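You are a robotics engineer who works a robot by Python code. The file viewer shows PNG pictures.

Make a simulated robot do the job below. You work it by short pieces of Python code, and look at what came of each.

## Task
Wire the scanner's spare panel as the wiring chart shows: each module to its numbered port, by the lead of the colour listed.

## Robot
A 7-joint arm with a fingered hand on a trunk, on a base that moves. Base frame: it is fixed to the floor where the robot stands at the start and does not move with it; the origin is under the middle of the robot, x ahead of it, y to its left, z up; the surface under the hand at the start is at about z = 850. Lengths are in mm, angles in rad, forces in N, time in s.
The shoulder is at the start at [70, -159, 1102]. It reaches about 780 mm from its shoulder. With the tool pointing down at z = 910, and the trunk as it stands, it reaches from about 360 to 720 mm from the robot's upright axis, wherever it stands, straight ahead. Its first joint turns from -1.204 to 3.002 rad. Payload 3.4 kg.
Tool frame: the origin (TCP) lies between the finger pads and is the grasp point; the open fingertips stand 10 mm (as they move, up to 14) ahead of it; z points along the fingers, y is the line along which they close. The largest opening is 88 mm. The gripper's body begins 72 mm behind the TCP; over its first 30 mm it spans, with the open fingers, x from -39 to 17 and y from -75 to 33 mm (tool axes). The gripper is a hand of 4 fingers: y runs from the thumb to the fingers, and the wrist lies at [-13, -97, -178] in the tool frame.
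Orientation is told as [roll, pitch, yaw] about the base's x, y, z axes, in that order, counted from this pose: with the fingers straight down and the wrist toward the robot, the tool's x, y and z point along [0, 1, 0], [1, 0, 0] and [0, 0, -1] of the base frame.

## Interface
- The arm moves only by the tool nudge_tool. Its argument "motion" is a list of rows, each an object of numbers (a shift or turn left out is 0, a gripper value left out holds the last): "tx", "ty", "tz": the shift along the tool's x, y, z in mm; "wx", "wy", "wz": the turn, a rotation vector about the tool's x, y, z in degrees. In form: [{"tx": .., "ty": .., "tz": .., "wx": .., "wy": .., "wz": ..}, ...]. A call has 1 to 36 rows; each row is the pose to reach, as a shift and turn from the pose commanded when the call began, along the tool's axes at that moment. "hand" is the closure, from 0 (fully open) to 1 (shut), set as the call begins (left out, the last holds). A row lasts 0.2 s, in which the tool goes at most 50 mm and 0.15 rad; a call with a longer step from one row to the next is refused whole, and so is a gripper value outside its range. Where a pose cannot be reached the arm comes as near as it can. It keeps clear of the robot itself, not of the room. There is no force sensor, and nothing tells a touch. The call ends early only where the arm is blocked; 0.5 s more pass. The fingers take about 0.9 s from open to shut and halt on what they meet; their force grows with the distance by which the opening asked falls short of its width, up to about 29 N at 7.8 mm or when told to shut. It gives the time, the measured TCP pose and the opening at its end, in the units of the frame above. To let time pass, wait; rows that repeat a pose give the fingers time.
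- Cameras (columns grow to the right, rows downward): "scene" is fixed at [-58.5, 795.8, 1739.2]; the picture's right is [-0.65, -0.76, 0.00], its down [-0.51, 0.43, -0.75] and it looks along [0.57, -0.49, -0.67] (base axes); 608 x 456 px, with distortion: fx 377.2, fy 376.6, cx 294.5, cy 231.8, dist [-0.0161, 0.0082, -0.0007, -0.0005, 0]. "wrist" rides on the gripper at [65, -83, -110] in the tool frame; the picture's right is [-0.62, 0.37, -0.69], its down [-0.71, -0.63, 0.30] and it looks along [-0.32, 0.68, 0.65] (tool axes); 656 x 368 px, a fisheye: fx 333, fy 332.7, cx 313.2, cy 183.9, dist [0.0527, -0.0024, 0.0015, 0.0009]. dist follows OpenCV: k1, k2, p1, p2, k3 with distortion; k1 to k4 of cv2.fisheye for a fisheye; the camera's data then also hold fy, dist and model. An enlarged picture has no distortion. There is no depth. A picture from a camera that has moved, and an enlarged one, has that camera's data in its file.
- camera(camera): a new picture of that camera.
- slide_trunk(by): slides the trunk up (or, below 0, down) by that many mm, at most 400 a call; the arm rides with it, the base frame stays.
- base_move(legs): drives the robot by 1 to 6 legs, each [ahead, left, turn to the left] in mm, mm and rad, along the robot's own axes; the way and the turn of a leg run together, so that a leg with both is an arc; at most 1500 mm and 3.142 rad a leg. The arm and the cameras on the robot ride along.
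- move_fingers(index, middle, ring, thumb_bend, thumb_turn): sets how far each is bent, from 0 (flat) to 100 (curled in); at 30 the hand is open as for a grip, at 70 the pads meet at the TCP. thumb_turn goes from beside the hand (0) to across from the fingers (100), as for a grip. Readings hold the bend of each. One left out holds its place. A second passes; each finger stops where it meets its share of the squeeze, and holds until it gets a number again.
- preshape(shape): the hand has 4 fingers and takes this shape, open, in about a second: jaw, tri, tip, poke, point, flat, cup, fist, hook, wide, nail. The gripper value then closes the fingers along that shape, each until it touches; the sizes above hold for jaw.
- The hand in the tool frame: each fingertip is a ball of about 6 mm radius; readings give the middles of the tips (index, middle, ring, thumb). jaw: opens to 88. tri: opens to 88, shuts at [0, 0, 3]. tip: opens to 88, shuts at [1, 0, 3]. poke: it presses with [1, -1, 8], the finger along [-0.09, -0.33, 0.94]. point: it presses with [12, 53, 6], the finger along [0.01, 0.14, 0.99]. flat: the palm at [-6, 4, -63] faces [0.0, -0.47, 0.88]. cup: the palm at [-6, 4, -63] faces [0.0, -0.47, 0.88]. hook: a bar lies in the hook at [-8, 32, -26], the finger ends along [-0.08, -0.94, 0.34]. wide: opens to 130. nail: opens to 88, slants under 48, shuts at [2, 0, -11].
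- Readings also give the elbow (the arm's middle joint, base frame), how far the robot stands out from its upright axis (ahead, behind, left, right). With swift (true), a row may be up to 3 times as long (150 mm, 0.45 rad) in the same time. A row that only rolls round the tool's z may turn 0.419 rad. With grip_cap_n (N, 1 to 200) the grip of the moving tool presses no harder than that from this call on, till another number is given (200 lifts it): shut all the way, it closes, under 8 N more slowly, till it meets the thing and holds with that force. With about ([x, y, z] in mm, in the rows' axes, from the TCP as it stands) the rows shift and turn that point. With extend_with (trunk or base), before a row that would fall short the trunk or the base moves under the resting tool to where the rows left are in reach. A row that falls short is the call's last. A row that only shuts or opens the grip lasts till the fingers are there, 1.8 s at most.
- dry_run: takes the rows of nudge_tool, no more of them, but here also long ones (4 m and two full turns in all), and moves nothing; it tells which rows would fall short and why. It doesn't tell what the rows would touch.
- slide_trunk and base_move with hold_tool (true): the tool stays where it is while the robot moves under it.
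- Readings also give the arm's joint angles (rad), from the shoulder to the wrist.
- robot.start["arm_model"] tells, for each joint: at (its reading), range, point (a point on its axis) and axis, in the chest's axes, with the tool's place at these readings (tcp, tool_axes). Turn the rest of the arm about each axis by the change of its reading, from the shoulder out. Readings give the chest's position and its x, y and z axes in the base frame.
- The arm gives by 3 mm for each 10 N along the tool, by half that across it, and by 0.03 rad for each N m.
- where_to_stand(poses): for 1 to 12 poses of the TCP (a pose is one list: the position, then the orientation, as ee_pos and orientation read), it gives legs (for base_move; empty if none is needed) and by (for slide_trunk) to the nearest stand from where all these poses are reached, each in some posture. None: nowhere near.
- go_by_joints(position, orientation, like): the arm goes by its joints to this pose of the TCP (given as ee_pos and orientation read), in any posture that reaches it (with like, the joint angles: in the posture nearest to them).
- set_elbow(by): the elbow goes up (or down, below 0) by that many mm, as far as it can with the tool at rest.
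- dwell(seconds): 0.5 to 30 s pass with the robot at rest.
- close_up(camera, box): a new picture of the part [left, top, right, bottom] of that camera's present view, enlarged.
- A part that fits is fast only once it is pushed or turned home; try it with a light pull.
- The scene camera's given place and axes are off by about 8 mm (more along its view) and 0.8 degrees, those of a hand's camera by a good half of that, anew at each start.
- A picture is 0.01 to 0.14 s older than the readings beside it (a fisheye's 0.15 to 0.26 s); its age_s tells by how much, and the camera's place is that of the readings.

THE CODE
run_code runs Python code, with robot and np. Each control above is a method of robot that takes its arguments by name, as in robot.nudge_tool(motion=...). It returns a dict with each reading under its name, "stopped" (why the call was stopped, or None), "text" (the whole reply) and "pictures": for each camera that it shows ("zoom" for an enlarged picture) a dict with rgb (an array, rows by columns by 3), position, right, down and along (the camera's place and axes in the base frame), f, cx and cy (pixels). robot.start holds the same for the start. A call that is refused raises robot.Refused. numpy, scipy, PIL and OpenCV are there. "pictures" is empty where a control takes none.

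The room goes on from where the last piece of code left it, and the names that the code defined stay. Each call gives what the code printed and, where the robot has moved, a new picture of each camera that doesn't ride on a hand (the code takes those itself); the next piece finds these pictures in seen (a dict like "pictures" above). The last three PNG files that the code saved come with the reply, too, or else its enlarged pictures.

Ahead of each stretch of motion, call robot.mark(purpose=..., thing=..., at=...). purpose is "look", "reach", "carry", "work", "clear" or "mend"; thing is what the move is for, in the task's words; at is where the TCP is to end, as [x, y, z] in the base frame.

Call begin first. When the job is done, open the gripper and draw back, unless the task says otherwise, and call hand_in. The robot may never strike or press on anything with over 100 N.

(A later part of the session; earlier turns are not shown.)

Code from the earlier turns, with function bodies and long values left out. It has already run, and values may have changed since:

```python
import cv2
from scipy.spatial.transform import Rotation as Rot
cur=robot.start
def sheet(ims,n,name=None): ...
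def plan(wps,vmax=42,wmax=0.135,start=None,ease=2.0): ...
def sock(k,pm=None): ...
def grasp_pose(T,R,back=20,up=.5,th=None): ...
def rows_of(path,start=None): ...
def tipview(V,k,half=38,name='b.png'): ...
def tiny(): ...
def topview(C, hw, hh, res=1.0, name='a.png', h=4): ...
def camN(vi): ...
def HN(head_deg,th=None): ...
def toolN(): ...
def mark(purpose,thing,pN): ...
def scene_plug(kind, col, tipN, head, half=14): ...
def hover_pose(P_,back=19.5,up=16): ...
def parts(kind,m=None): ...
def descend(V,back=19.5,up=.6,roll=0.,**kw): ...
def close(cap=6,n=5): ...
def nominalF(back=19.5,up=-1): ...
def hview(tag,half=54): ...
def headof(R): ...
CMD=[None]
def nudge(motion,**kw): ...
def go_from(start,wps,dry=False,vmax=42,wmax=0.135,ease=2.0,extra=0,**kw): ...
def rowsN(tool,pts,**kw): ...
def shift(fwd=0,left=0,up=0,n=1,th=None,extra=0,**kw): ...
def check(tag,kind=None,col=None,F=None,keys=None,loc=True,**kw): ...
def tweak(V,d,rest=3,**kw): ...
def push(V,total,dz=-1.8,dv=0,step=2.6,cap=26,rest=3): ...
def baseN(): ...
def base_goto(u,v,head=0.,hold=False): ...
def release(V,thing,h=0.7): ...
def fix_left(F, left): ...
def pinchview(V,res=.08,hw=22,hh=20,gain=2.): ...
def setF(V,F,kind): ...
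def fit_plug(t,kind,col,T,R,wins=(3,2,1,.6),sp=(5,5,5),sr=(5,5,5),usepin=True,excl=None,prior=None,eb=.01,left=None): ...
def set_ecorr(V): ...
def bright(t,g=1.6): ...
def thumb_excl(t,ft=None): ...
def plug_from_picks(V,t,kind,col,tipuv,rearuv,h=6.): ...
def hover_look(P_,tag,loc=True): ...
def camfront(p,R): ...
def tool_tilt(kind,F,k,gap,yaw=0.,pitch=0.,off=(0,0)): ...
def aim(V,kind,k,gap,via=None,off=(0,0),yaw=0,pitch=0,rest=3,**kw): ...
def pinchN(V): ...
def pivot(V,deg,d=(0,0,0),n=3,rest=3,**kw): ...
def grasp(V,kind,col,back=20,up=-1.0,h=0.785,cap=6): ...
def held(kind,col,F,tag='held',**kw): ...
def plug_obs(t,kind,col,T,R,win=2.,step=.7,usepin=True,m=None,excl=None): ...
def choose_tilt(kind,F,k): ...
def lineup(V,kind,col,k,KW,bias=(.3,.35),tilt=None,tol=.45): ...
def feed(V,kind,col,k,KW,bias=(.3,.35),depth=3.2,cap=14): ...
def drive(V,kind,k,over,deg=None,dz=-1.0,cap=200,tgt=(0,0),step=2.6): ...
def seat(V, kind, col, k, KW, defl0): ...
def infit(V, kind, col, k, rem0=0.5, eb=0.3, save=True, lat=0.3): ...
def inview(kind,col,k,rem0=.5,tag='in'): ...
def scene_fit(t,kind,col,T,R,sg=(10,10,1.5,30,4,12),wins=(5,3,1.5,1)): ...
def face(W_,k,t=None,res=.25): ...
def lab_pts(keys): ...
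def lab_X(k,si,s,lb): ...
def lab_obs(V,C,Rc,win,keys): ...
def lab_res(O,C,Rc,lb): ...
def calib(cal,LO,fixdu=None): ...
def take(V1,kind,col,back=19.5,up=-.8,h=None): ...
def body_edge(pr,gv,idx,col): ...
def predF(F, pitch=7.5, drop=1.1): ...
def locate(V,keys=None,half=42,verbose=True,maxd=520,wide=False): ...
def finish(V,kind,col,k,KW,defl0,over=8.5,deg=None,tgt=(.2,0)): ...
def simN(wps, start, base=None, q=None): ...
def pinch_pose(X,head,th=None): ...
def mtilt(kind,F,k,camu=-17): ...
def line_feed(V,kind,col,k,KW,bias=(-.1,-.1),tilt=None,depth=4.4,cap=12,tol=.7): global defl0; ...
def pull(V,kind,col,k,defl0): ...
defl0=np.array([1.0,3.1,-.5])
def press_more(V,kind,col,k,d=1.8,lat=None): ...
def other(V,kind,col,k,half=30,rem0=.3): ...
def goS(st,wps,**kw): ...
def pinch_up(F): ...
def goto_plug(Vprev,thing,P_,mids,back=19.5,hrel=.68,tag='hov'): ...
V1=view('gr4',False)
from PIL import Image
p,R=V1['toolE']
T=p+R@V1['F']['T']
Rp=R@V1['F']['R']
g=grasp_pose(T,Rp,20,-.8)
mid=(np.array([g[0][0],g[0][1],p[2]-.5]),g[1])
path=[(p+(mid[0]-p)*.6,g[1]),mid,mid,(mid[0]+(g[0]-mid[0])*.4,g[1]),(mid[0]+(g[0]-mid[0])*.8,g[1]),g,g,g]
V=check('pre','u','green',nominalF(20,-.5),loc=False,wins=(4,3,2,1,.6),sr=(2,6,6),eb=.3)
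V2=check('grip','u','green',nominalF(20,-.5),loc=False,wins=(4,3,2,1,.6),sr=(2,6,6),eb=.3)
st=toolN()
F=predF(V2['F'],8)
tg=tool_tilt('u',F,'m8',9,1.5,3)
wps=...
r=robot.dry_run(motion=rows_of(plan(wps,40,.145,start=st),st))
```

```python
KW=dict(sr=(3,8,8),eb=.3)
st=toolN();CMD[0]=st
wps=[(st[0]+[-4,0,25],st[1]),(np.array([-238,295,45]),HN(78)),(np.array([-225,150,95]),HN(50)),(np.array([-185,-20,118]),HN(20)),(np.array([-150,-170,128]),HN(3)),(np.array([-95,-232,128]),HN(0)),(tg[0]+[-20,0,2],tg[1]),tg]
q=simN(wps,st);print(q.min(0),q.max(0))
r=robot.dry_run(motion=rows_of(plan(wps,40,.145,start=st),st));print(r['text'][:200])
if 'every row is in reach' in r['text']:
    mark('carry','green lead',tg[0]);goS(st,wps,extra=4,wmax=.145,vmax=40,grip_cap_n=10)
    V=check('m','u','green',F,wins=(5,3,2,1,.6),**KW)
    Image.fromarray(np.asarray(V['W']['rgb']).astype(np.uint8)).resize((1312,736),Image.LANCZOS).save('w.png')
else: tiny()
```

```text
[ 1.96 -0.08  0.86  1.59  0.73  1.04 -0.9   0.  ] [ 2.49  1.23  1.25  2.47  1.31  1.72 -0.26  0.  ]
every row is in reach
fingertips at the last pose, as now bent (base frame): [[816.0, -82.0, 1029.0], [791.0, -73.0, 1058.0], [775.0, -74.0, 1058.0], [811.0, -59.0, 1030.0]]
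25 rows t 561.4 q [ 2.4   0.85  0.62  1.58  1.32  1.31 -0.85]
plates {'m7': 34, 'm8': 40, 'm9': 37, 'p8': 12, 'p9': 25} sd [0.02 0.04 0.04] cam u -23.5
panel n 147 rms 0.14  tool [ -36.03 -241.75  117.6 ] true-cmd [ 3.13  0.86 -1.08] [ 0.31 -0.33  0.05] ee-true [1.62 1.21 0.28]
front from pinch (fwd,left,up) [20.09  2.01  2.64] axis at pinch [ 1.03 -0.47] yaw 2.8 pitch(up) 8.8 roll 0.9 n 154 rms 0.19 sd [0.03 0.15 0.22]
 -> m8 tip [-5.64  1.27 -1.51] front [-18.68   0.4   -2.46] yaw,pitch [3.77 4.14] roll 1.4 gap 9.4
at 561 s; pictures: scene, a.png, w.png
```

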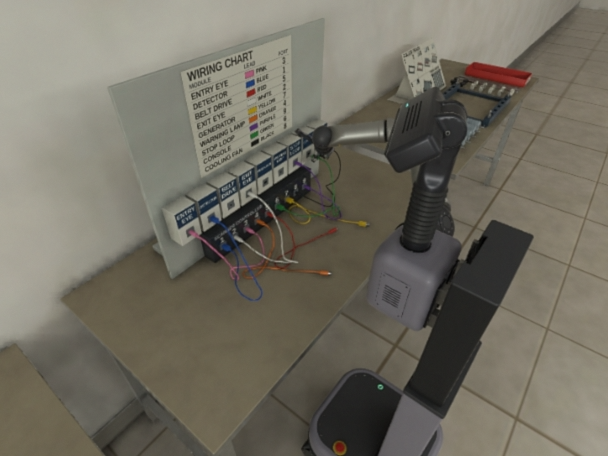

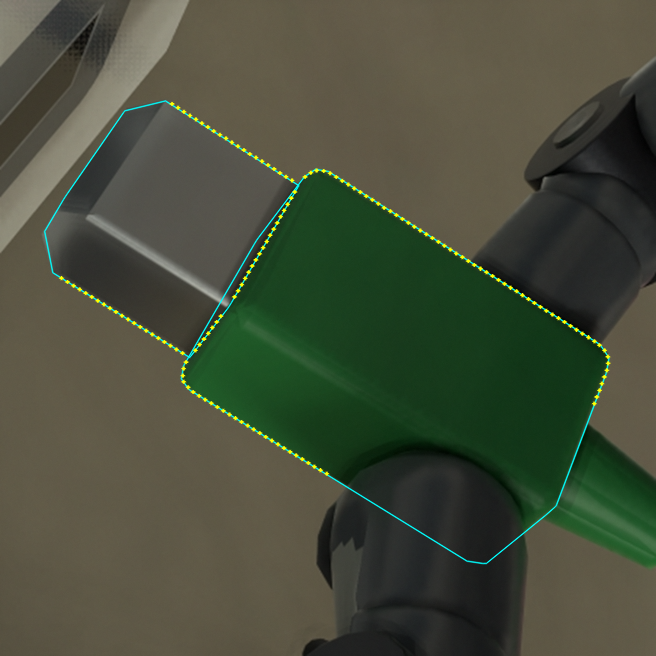

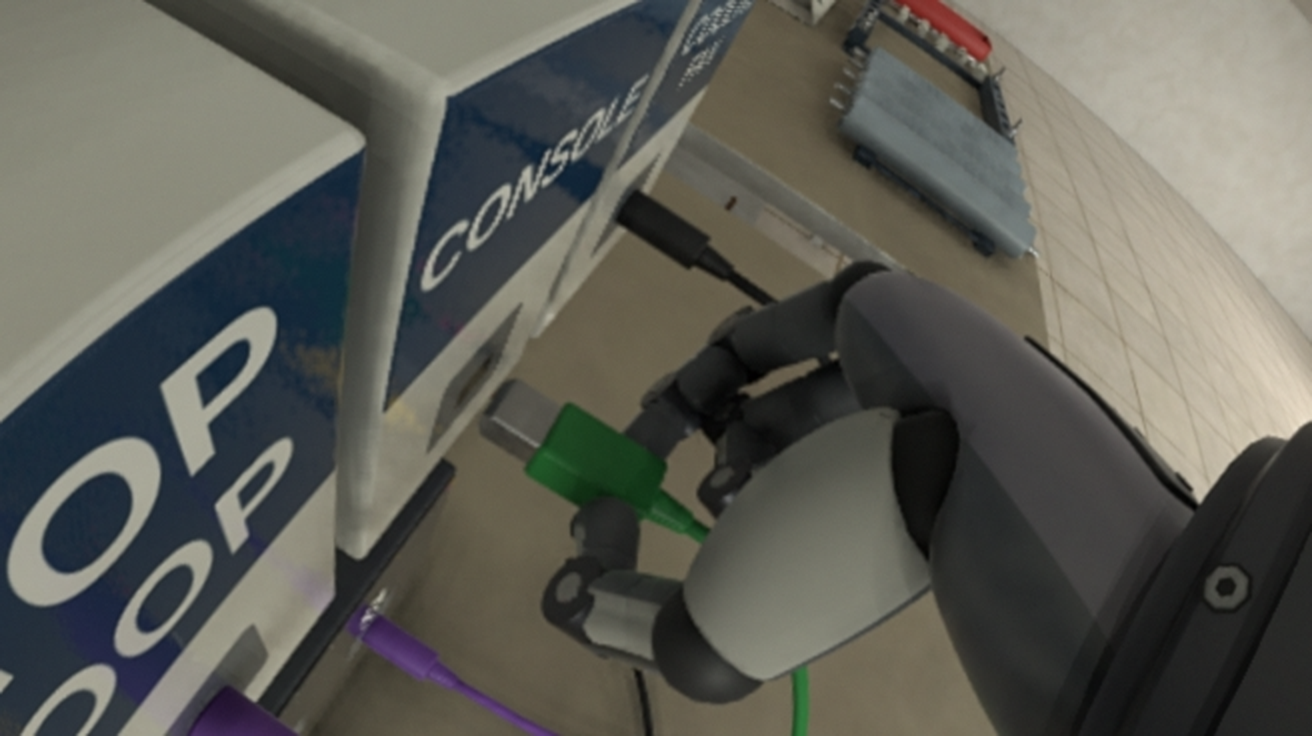

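```python
V,ok=line_feed(V,'u','green','m8',KW,bias=(.2,0),depth=4.2,tol=.85,cap=12);print(ok)
tipview(V,'m8');
```

```text
tilt 2.4 4.0
5 rows t 562.5 q [ 2.39  0.82  0.61  1.55  1.32  1.33 -0.83]
plates {'m7': 23, 'm8': 40, 'm9': 37, 'p8': 9, 'p9': 24} sd [0.02 0.05 0.06] cam u -18.9
panel n 133 rms 0.15  tool [ -34.   -242.82  119.16] true-cmd [ 2.11  0.38 -1.27] [ 0.38 -0.19  0.01] ee-true [1.09 0.58 0.52]
front from pinch (fwd,left,up) [19.91  2.33  2.78] axis at pinch [ 1.07 -0.49] yaw 3.6 pitch(up) 9.3 roll 0.7 n 153 rms 0.20 sd [0.04 0.15 0.22]
 -> m8 tip [-3.66  0.21  0.14] front [-16.7   -0.52  -0.86] yaw,pitch [3.18 4.36] roll -0.0 gap 9.4
plates {'m7': 17, 'm8': 34, 'm9': 37, 'p8': 9, 'p9': 19} sd [0.02 0.08 0.1 ] cam u -11.7
panel n 116 rms 0.16  tool [ -26.52 -242.08  119.15] true-cmd [ 1.73  1.14 -0.92] [ 0.33 -0.32  0.01] ee-true [1.08 2.21 1.93]
front from pinch (fwd,left,up) [19.14  1.83  2.22] axis at pinch [ 1.08 -0.68] yaw 2.2 pitch(up) 8.6 roll 1.2 n 142 rms 0.20 sd [0.04 0.17 0.24]
 -> m8 tip [ 3.    0.15 -0.44] front [-10.07  -0.27  -1.31] yaw,pitch [1.83 3.81] roll 0.3 gap 9.1
pinch [-29.33  -0.88  -2.6 ] camfront 1.9
True
at 564 s; pictures: scene, a.png, b.png
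```

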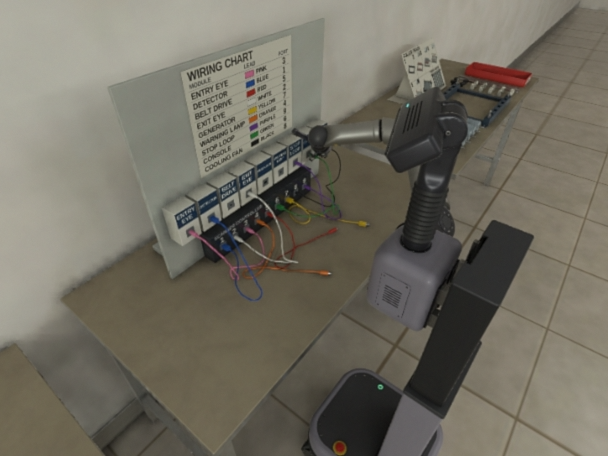

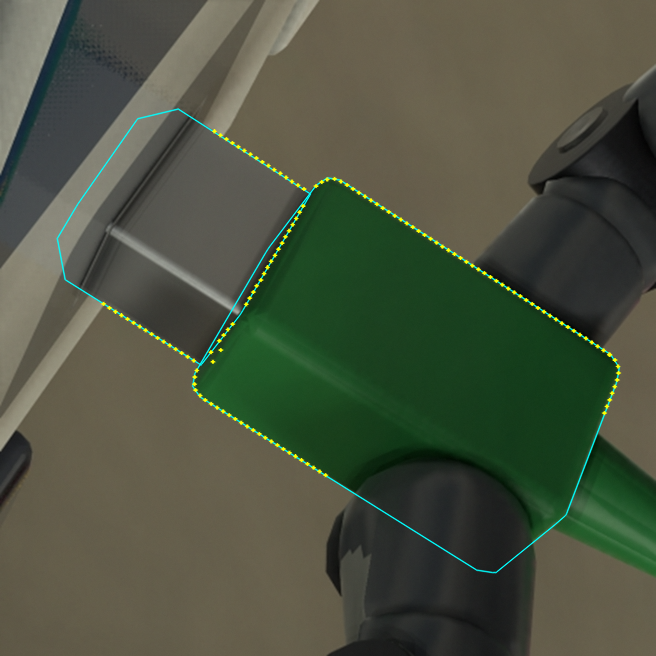

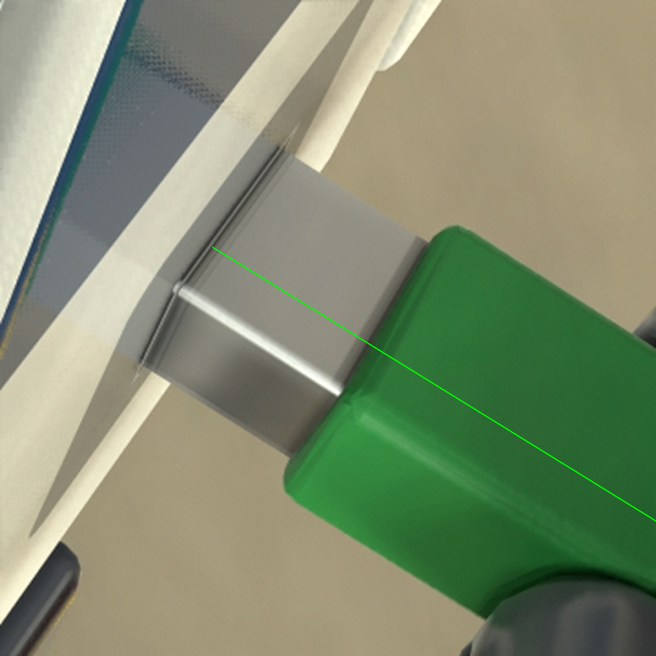

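```python
V,ok=finish(V,'u','green','m8',KW,defl0,over=9.8,tgt=(1.0,0));print(ok,V['front']-sock('m8'))
tipview(V,'m8');
```

```text
pivot 7.0 push 19.9
plates {'m8': 25, 'm9': 36, 'p9': 22} sd [0.04 0.19 0.14] cam u -12.9
panel n 83 rms 0.12  tool [ -12.18 -241.71  121.66] true-cmd [-5.08 -0.38 -0.3 ] [ 0.16 -0.33 -0.08] ee-true [1.13 0.99 0.62]
in in-socket fit: front [-0.77 -0.29 -0.23] yaw,pitch [ 2.54 -0.62] n 96 rms 0.49 eb -0.43 fwd 15.6
defl [-7.18 -0.76  0.97] 7.4 camfront -0.0
True [-0.77 -0.29 -0.23]
at 567 s; pictures: scene, a.png, b.png
```

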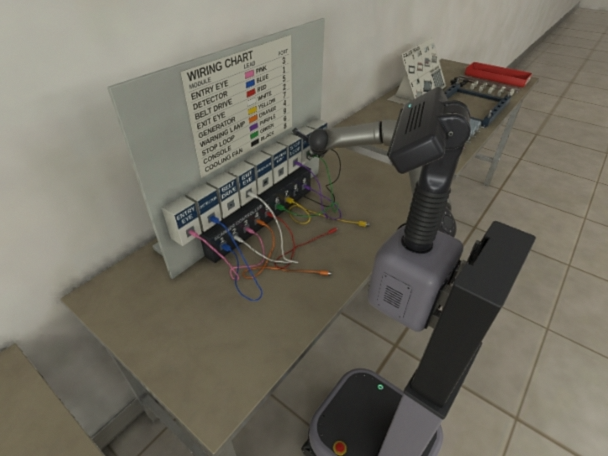

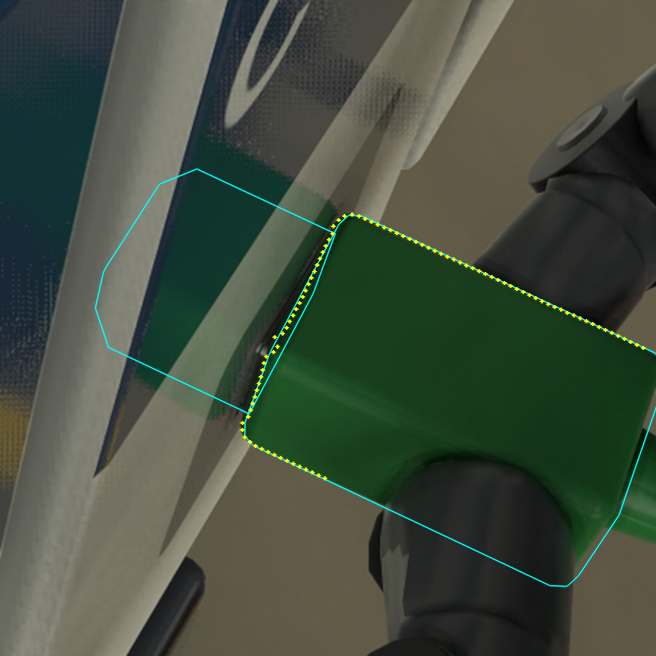

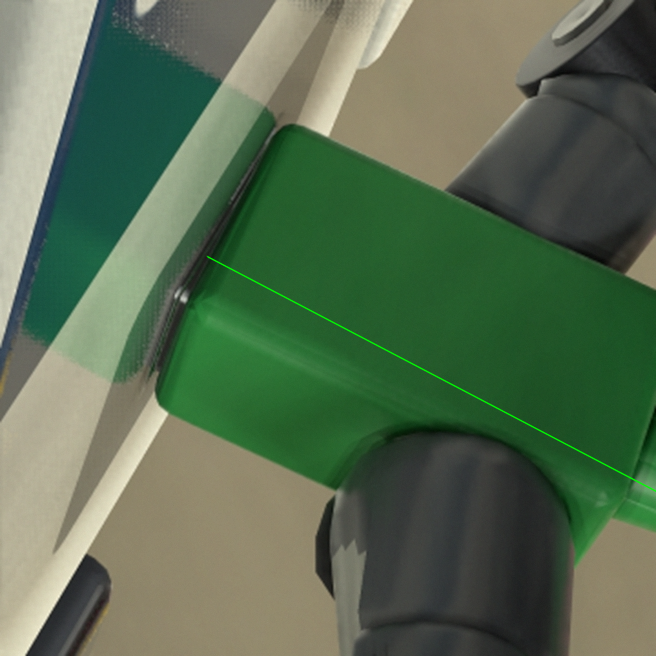

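```python
V=press_more(V,'u','green','m8',2.0,(1,0));print(V['front']-sock('m8'))
tipview(V,'m8');
```

```text
plates {'m8': 25, 'm9': 36, 'p9': 20} sd [0.04 0.2  0.17] cam u -12.4
panel n 81 rms 0.10  tool [ -11.98 -241.63  121.73] true-cmd [-6.87 -1.31 -0.22] [ 0.11 -0.32 -0.2 ] ee-true [1.14 0.98 0.65]
in in-socket fit: front [-0.68 -0.28 -0.23] yaw,pitch [ 2.61 -0.5 ] n 95 rms 0.50 eb -0.43 fwd 15.5
defl [-8.98 -1.69  1.05] camfront 0.4
[-0.68 -0.28 -0.23]
at 568 s; pictures: scene, a.png, b.png
```

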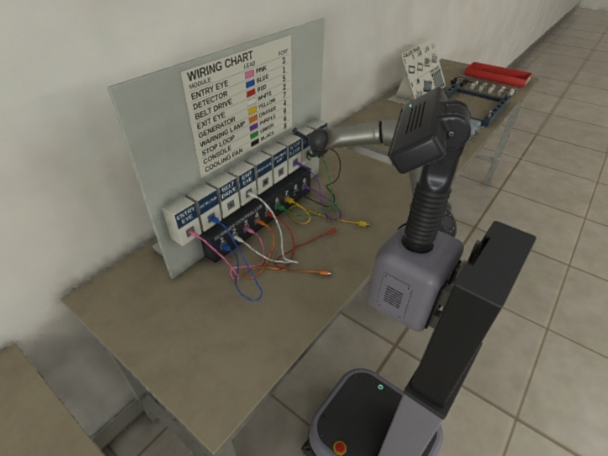

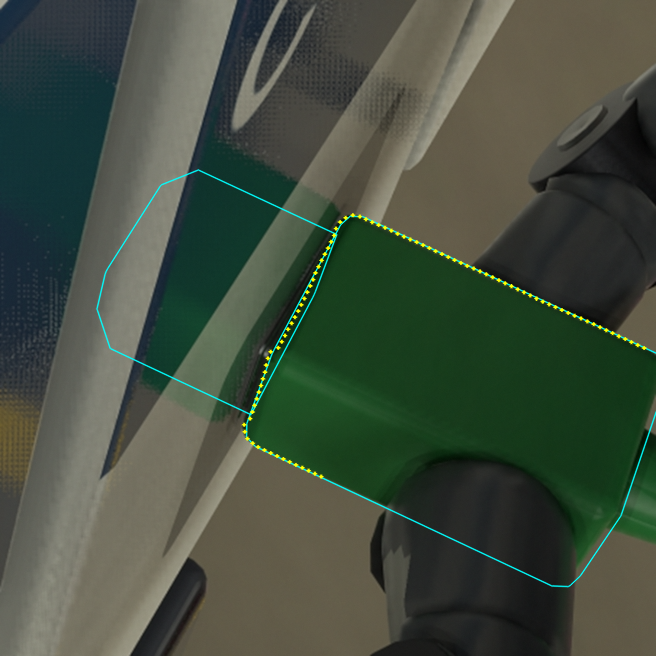

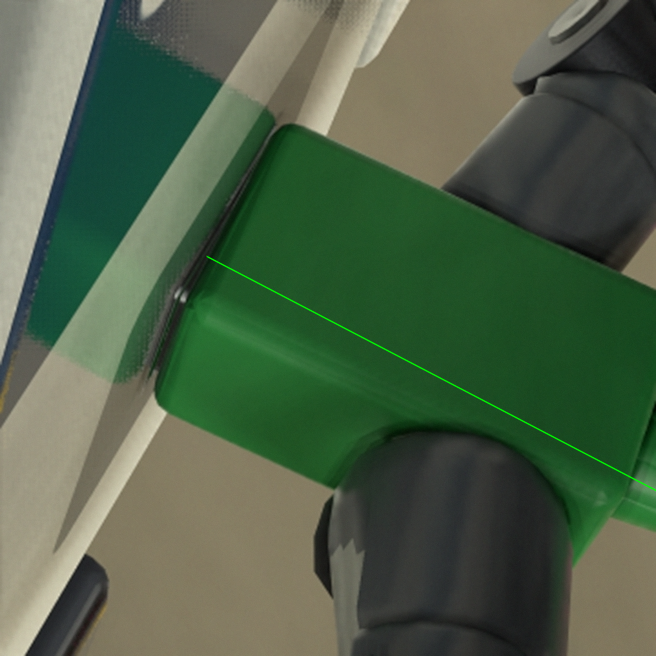

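```python
V=press_more(V,'u','green','m8',0.2,(2.2,0));print(V['front']-sock('m8'),pinchN(V)-sock('m8'))
tipview(V,'m8')
```

```text
plates {'m8': 24, 'm9': 36, 'p9': 20} sd [0.04 0.22 0.18] cam u -12.0
panel n 80 rms 0.16  tool [ -11.74 -240.57  121.61] true-cmd [-6.82 -2.45 -0.33] [ 0.13 -0.31 -0.32] ee-true [1.65 2.32 1.37]
in in-socket fit: front [-0.34  0.   -0.31] yaw,pitch [1.22 0.68] n 96 rms 0.39 eb -0.33 fwd 15.6
defl [-8.93 -2.83  0.94] camfront 0.8
[-0.34  0.   -0.31] [-15.89  -0.33  -0.49]
at 569 s; pictures: scene, a.png, b.png
```

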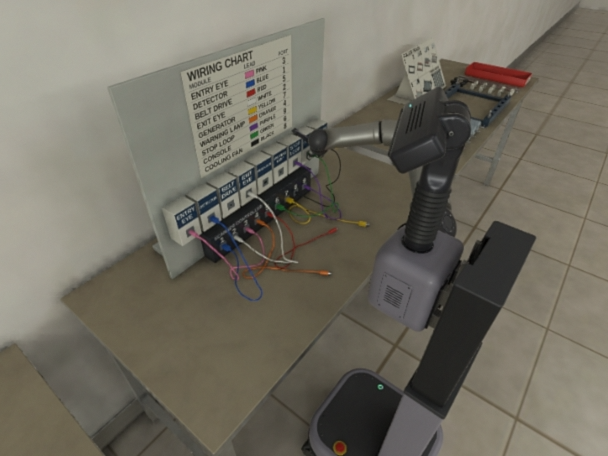

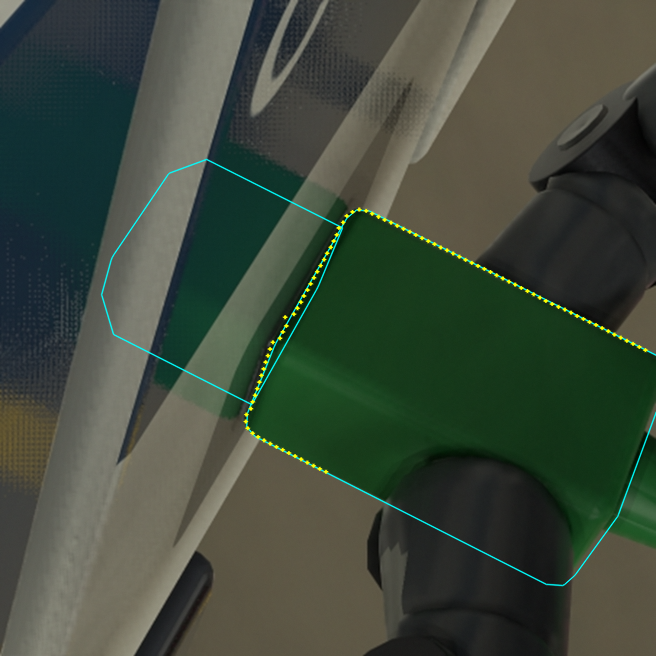

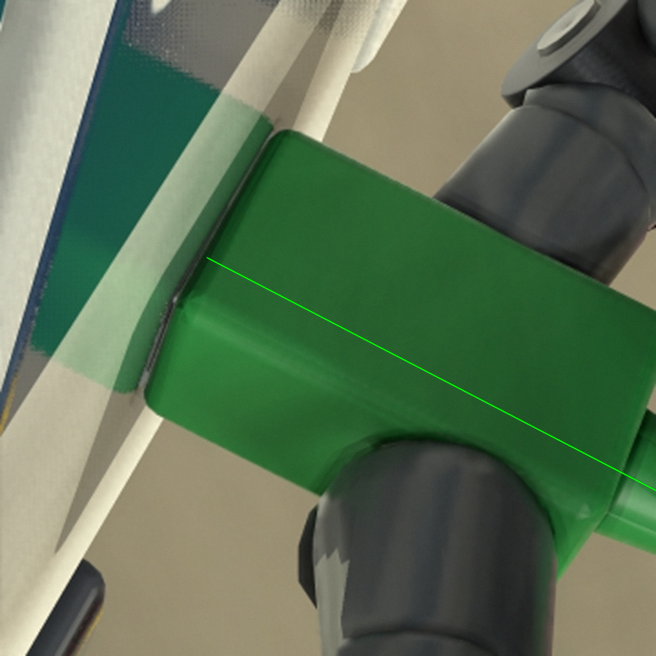

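```python
V=pull(V,'u','green','m8',defl0)
tipview(V,'m8');im=topview([-200,0],400,220,.75,'t.png')
```

```text
plates {'m8': 24, 'm9': 36, 'p9': 24} sd [0.04 0.18 0.13] cam u -14.8
panel n 84 rms 0.17  tool [ -14.02 -240.32  121.15] true-cmd [ 3.8   0.71 -1.8 ] [ 0.09 -0.21  0.2 ] ee-true [0.75 2.45 0.73]
pull in-socket fit: front [-0.18  0.09 -0.53] yaw,pitch [0.94 1.65] n 112 rms 0.38 eb -0.22 fwd 18.0
after pull: gap 0.18 defl [ 1.7   0.33 -0.54]
at 571 s; pictures: scene, a.png, b.png, t.png
```

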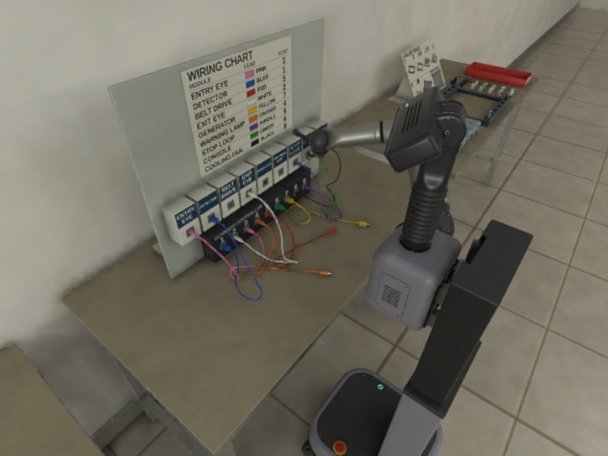

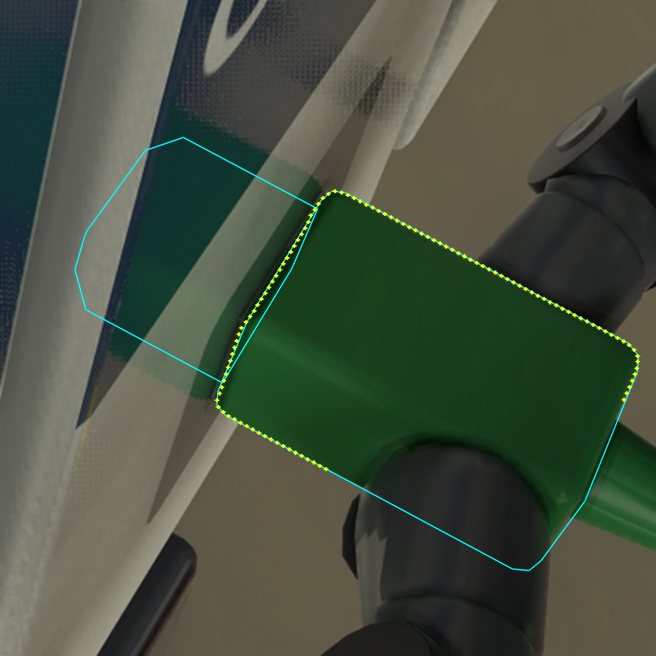

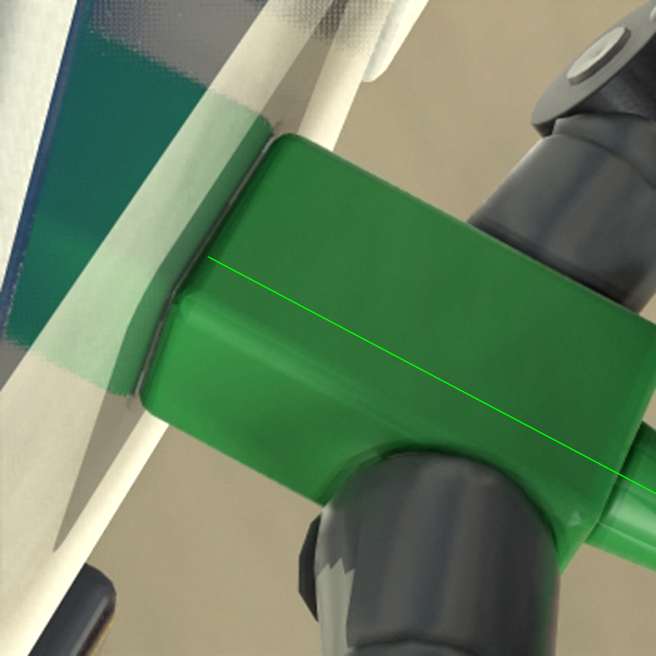

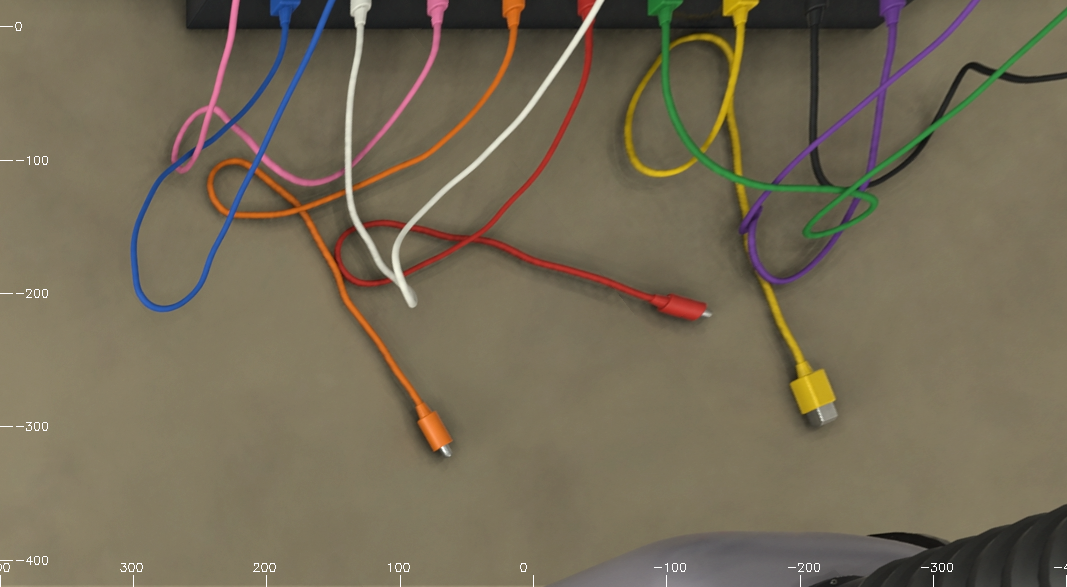

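```python
Vg=V
Pr=scene_plug('b','red',(-215,-133),255);Po=scene_plug('b','orange',(-320,63),210);Py=scene_plug('u','yellow',(-297,-219),200)
sheet([Pr['im'],Po['im'],Py['im']]) if False else None
Image.fromarray(np.hstack([cv2.resize(p_['im'],(440,440)) for p_ in (Pr,Po,Py)])).save('a.png')
st=Vg['tool'];hv=hover_pose(Pr,19.5,17);print(hv[0])
mids=[(np.array([-80,-232,150]),HN(0)),(np.array([-190,-190,125]),HN(-35)),(np.array([-230,-140,70]),HN(-80)),(hv[0]+[-3,-2,35],hv[1])]
wps=[(st[0]+[-10,0,20],st[1])]+mids+[hv]
for b in [None,(-615,170),(-615,60)]:
    q=simN(wps,st,b);print(b,q.min(0),q.max(0),q[-1])
    tg=tool_tilt('b',predF(nominalF(19.5,-.5),8),'m3',9,1.5,3)
    w2=[(hv[0]+[0,0,30],hv[1]),(np.array([-245,-60,60]),HN(-75)),(np.array([-240,60,105]),HN(-35)),(np.array([-150,150,128]),HN(0)),(tg[0]+[-20,0,2],tg[1]),tg]
    q=simN(w2,hv,b,q=q[-1,:7]);print('  carry',q.min(0),q.max(0),q[-1])
```

```text
red front [-215.12 -121.14  -44.  ] head -106.4 n 63
orange front [-315.46   69.76  -44.  ] head -150.5 n 56
yellow front [-286.86 -211.34  -44.  ] head -157.9 n 54
[-210.67 -106.01  -37.85]
None [ 1.95  0.51  0.53  1.47  1.2   1.28 -0.75  0.  ] [2.58 1.05 0.69 2.09 2.36 1.92 1.01 0.  ] [1.95 0.52 0.65 1.47 2.3  1.7  1.01 0.  ]
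  carry [ 1.96 -0.13  0.68  1.1   1.66  1.71 -0.43  0.  ] [2.35 0.56 1.11 1.98 2.29 1.83 1.03 0.  ] [ 2.09 -0.13  1.03  1.1   1.66  1.71 -0.43  0.  ]
(-615, 170) [ 1.98  0.58  0.48  1.46  1.13  1.23 -0.87  0.  ] [2.58 1.18 0.74 2.06 2.3  1.99 0.92 0.71] [1.98 0.58 0.58 1.46 2.26 1.71 0.92 0.  ]
  carry [ 2.   -0.    0.6   1.26  1.66  1.66 -0.41  0.  ] [2.42 0.61 1.06 2.07 2.25 1.81 0.93 0.  ] [ 2.14 -0.    0.99  1.26  1.66  1.66 -0.41  0.  ]
(-615, 60) [ 1.87  0.4   0.64  1.44  1.28  1.36 -0.6   0.  ] [2.55 0.85 0.8  2.08 2.42 1.82 1.16 0.  ] [1.87 0.41 0.8  1.44 2.34 1.72 1.16 0.  ]
  carry [ 1.88 -0.38  0.83  0.67  1.58  1.75 -0.55  0.  ] [ 2.26  0.45  1.19  1.82  2.34  1.92  1.18 14.14] [ 1.95 -0.38  1.1   0.67  1.58  1.81 -0.55 14.14]
at 571 s; pictures: a.png
```

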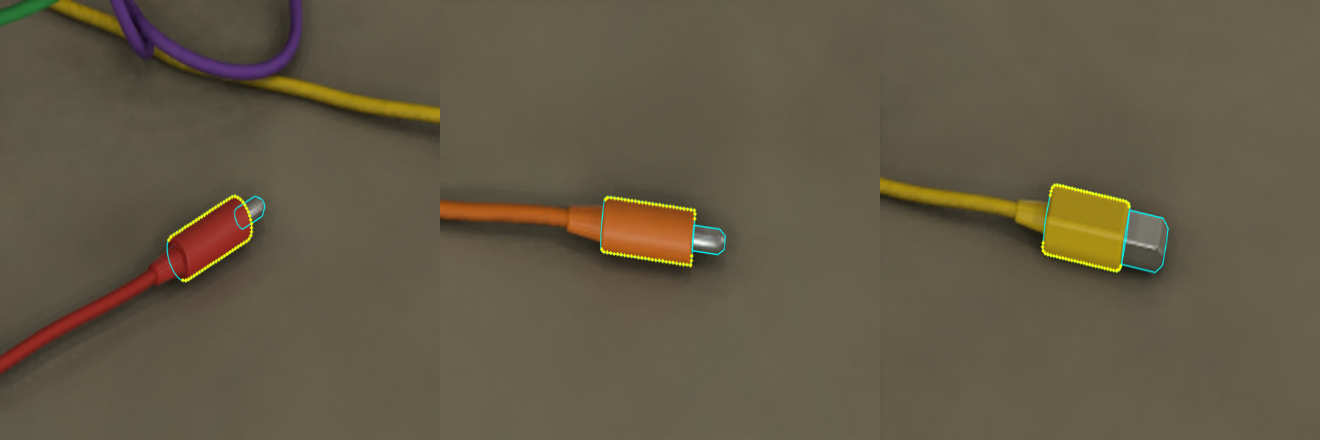

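```python
print('wrist',hv[0]+hv[1]@[-13,-97,-178],'cam',hv[0]+hv[1]@[65,-83,-110],sock('m5'))
V1=goto_plug(Vg,'green lead',Pr,mids,19.5,.66)
Image.fromarray(np.asarray(V1['W']['rgb']).astype(np.uint8)).resize((1312,736),Image.LANCZOS).save('w.png')
```

```text
wrist [-90.02 -39.74 111.53] cam [-132.04 -132.84   89.87] [  0.01   0.07 132.18]
[ 1.95  0.51  0.53  1.47  1.2   1.28 -0.75  0.  ] [2.58 1.05 0.69 2.09 2.36 1.92 1.01 0.  ]
22 rows t 577.2 q [2.03 0.41 0.48 1.48 2.44 1.61 0.93]
front from pinch (fwd,left,up) [ 19.55   3.37 -16.39] axis at pinch [  3.37 -16.54] yaw 0.0 pitch(up) 0.5 roll -0.1 n 142 rms 0.13 sd [0.04 0.18 0.31]
plug by readings [-213.7  -121.92  -42.97] expected [-215.12 -121.14  -44.  ]
at 577 s; pictures: scene, a.png, w.png
```

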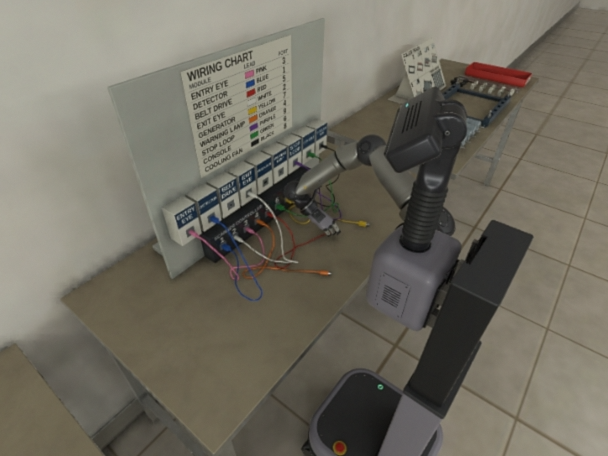

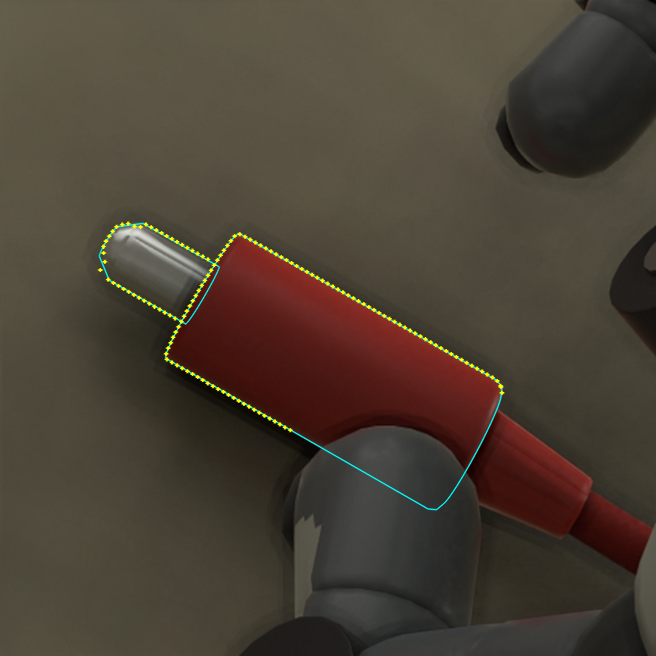

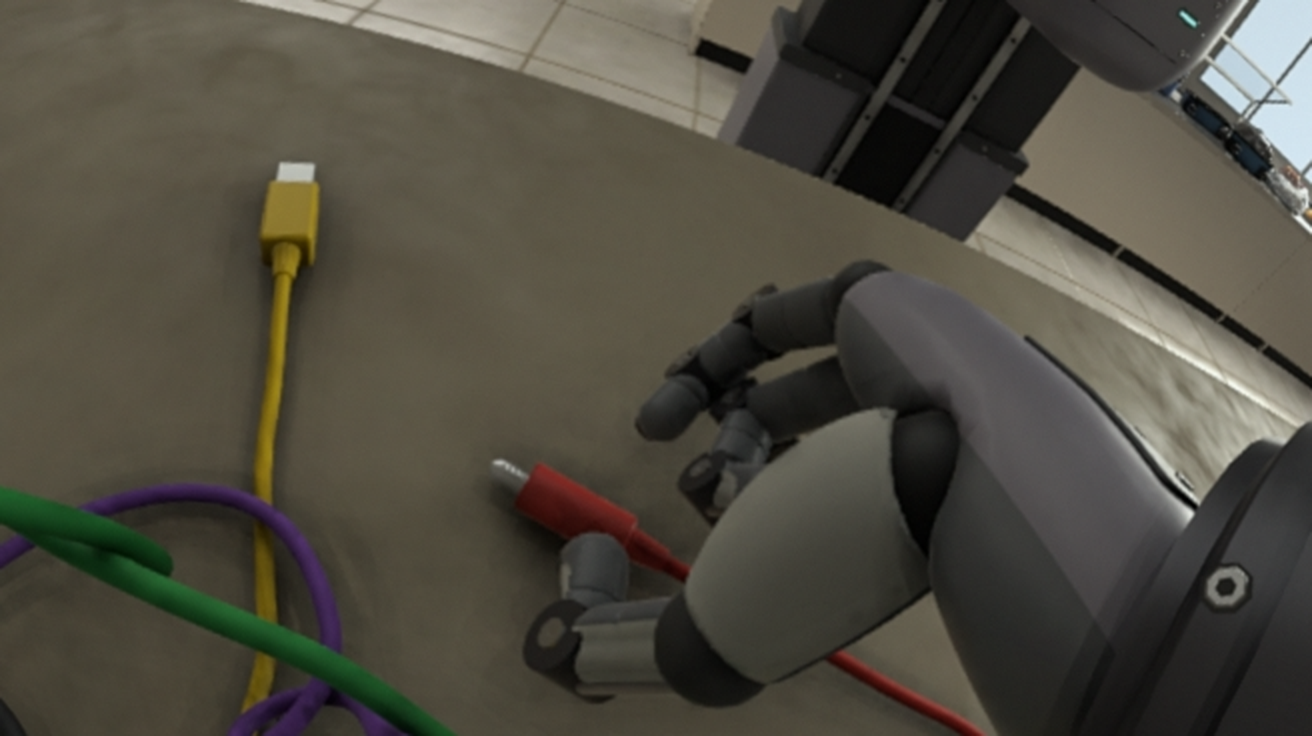

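```python
V2=take(V1,'b','red',back=19.5,up=-1.6);print(pinch_up(V2['F']))
Image.fromarray(np.asarray(V2['W']['rgb']).astype(np.uint8)).resize((1312,736),Image.LANCZOS).save('w.png')
```

```text
5 rows t 578.4 q [1.98 0.39 0.48 1.43 2.43 1.61 0.91]
front from pinch (fwd,left,up) [18.82  3.11  1.11] axis at pinch [2.22 0.46] yaw 2.7 pitch(up) 2.0 roll -0.0 n 139 rms 0.19 sd [0.05 0.22 0.33]
gap 7.5 [2.9, 8.2, -10.3] [1.9, -11.6, -11.9] read-cmd [-1.67 -1.2   1.33]
0.45574147308395807
at 580 s; pictures: scene, a.png, w.png
```

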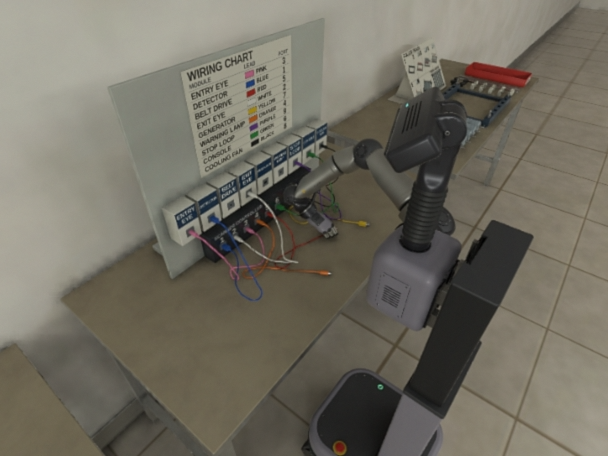

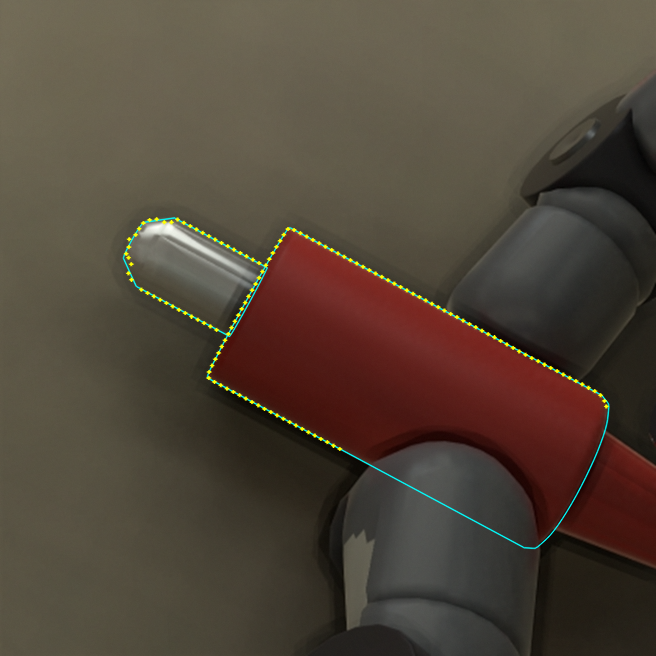

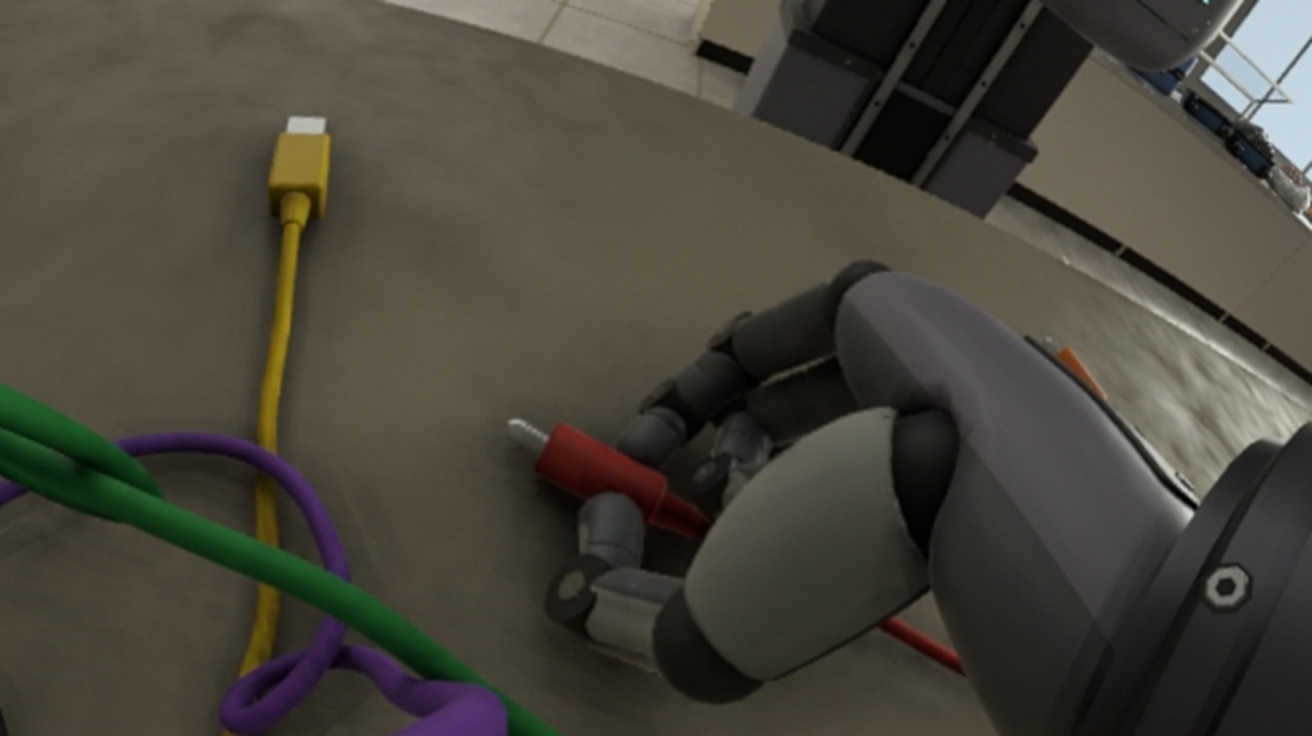

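```python
KW=dict(sr=(3,8,8),eb=.3)
st=toolN();CMD[0]=st;F=predF(V2['F'],8);tg=tool_tilt('b',F,'m3',9,1.5,3)
wps=[(st[0]+[-3,3,28],st[1]),(np.array([-240,-55,55]),HN(-78)),(np.array([-235,60,105]),HN(-35)),(np.array([-150,150,128]),HN(-2)),(tg[0]+[-20,0,2],tg[1]),tg]
q=simN(wps,st);print(q.min(0),q.max(0))
mark('carry','red lead',tg[0]);goS(st,wps,extra=4,wmax=.145,vmax=38,grip_cap_n=8)
V=check('m','b','red',F,wins=(5,3,2,1,.6),**KW);print(pinch_up(V['F']))
Image.fromarray(np.asarray(V['W']['rgb']).astype(np.uint8)).resize((1312,736),Image.LANCZOS).save('w.png')
```

```text
[ 1.98 -0.13  0.54  1.1   1.66  1.65 -0.43  0.  ] [2.35 0.49 1.1  1.95 2.38 1.83 0.97 0.  ]
23 rows t 584.5 q [ 2.15 -0.18  0.92  1.09  1.79  1.64 -0.44]
plates {'m2': 12, 'm3': 36, 'm4': 29, 'm5': 35, 'p1': 11, 'p2': 25, 'p3': 26, 'p4': 24} sd [0.02 0.04 0.07] cam u -23.6
panel n 194 rms 0.34  tool [-37.29 160.73 119.89] true-cmd [-2.73  3.27  0.34] [-0.14 -0.01 -0.29] ee-true [0.5  1.27 0.69]
front from pinch (fwd,left,up) [18.78  4.06  2.64] axis at pinch [ 1.98 -0.95] yaw 6.3 pitch(up) 10.8 roll -0.9 n 109 rms 0.30 sd [0.04 0.24 0.36]
 -> m3 tip [-12.16   6.08   0.75] front [-21.18   4.97  -0.17] yaw,pitch [6.92 5.77] roll -0.5 gap 6.6
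-0.9466969190090468
at 585 s; pictures: scene, a.png, w.png
```

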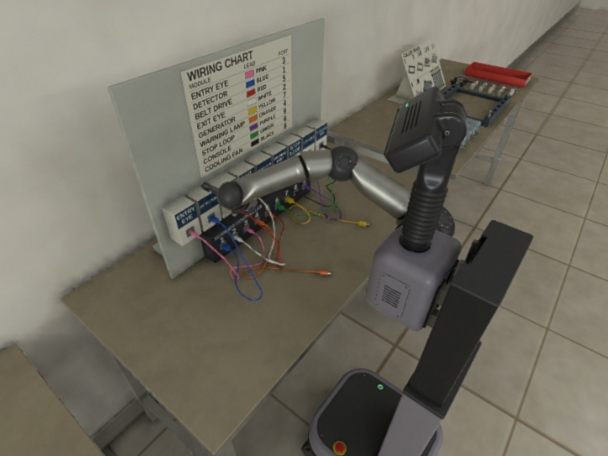

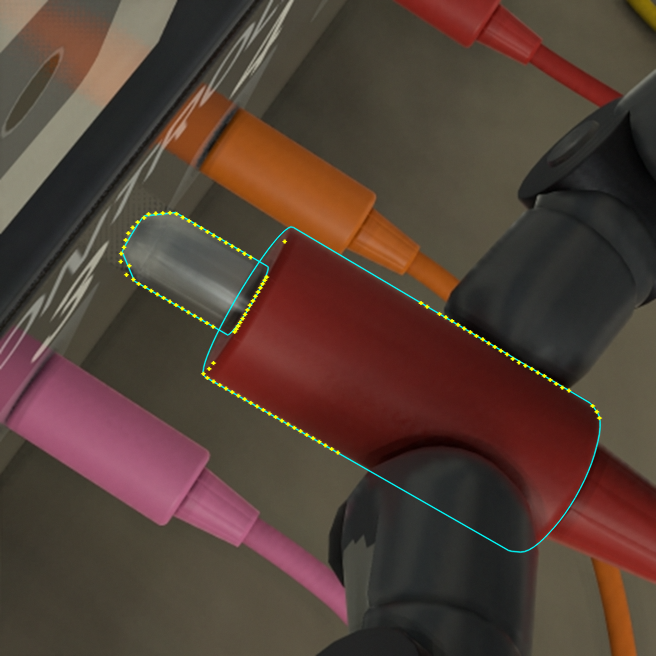

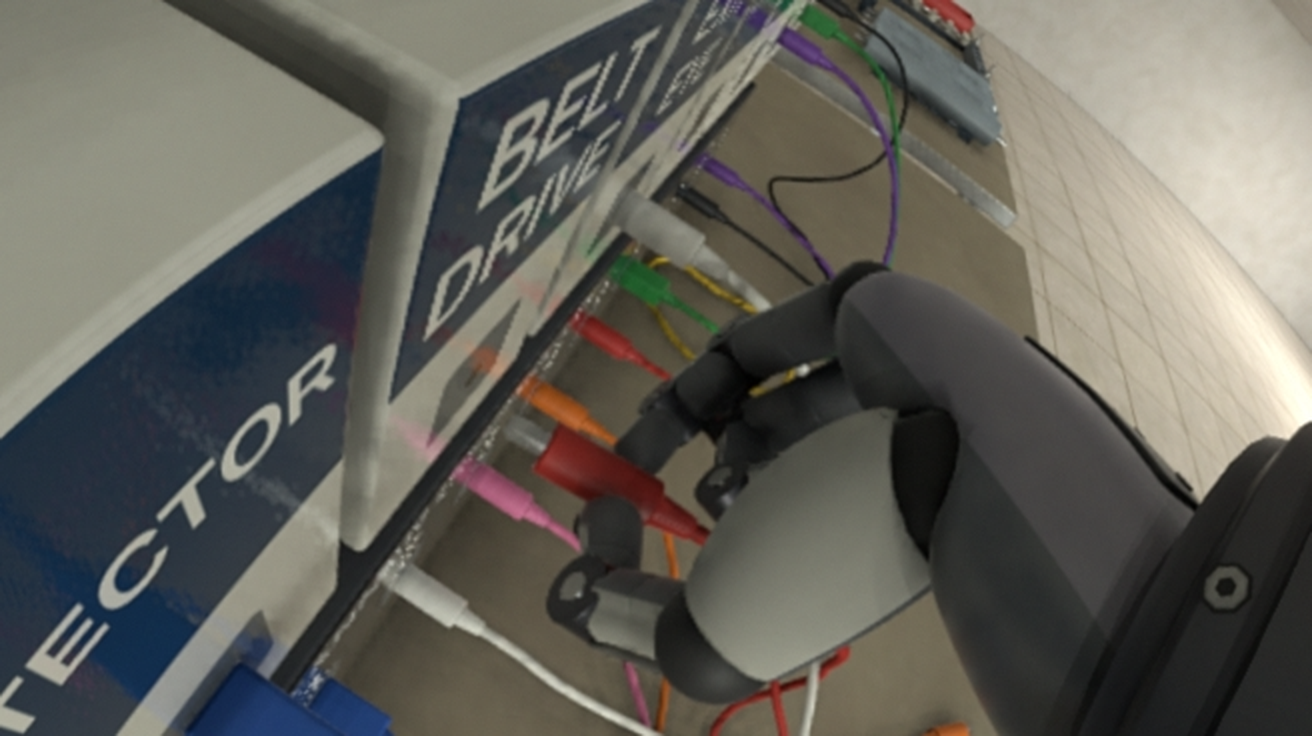

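```python
y,pt=mtilt('b',V['F'],'m3');print(y,pt)
mark('work','red lead',sock('m3')+[-15,0,-9.5])
aim(V,'b','m3',2.8,via=5.5,off=(0,.15),yaw=y,pitch=pt,vmax=4)
V=check('m','b','red',V['F'],wins=(3,2,1,.6),**KW);print(pinch_up(V['F']))
tipview(V,'m3');
```

```text
3 7.0
7 rows t 586.0 q [ 2.12 -0.2   0.9   1.02  1.79  1.65 -0.42]
plates {'m3': 26, 'm4': 21, 'm5': 22, 'p1': 20, 'p2': 17, 'p3': 17, 'p4': 13} sd [0.03 0.15 0.09] cam u -12.0
panel n 119 rms 0.31  tool [-27.73 155.51 116.31] true-cmd [-2.53  2.17 -2.05] [-0.33 -0.12  0.09] ee-true [0.57 2.97 1.97]
front from pinch (fwd,left,up) [18.5   3.72  1.9 ] axis at pinch [2.86 0.26] yaw 2.6 pitch(up) 5.0 roll -0.4 n 115 rms 0.40 sd [0.08 0.28 0.43]
 -> m3 tip [-2.88 -1.72 -3.86] front [-12.01  -1.7   -4.08] yaw,pitch [-0.16  1.34] roll 0.3 gap 6.6
0.26150976857139385
at 586 s; pictures: scene, a.png, b.png
```

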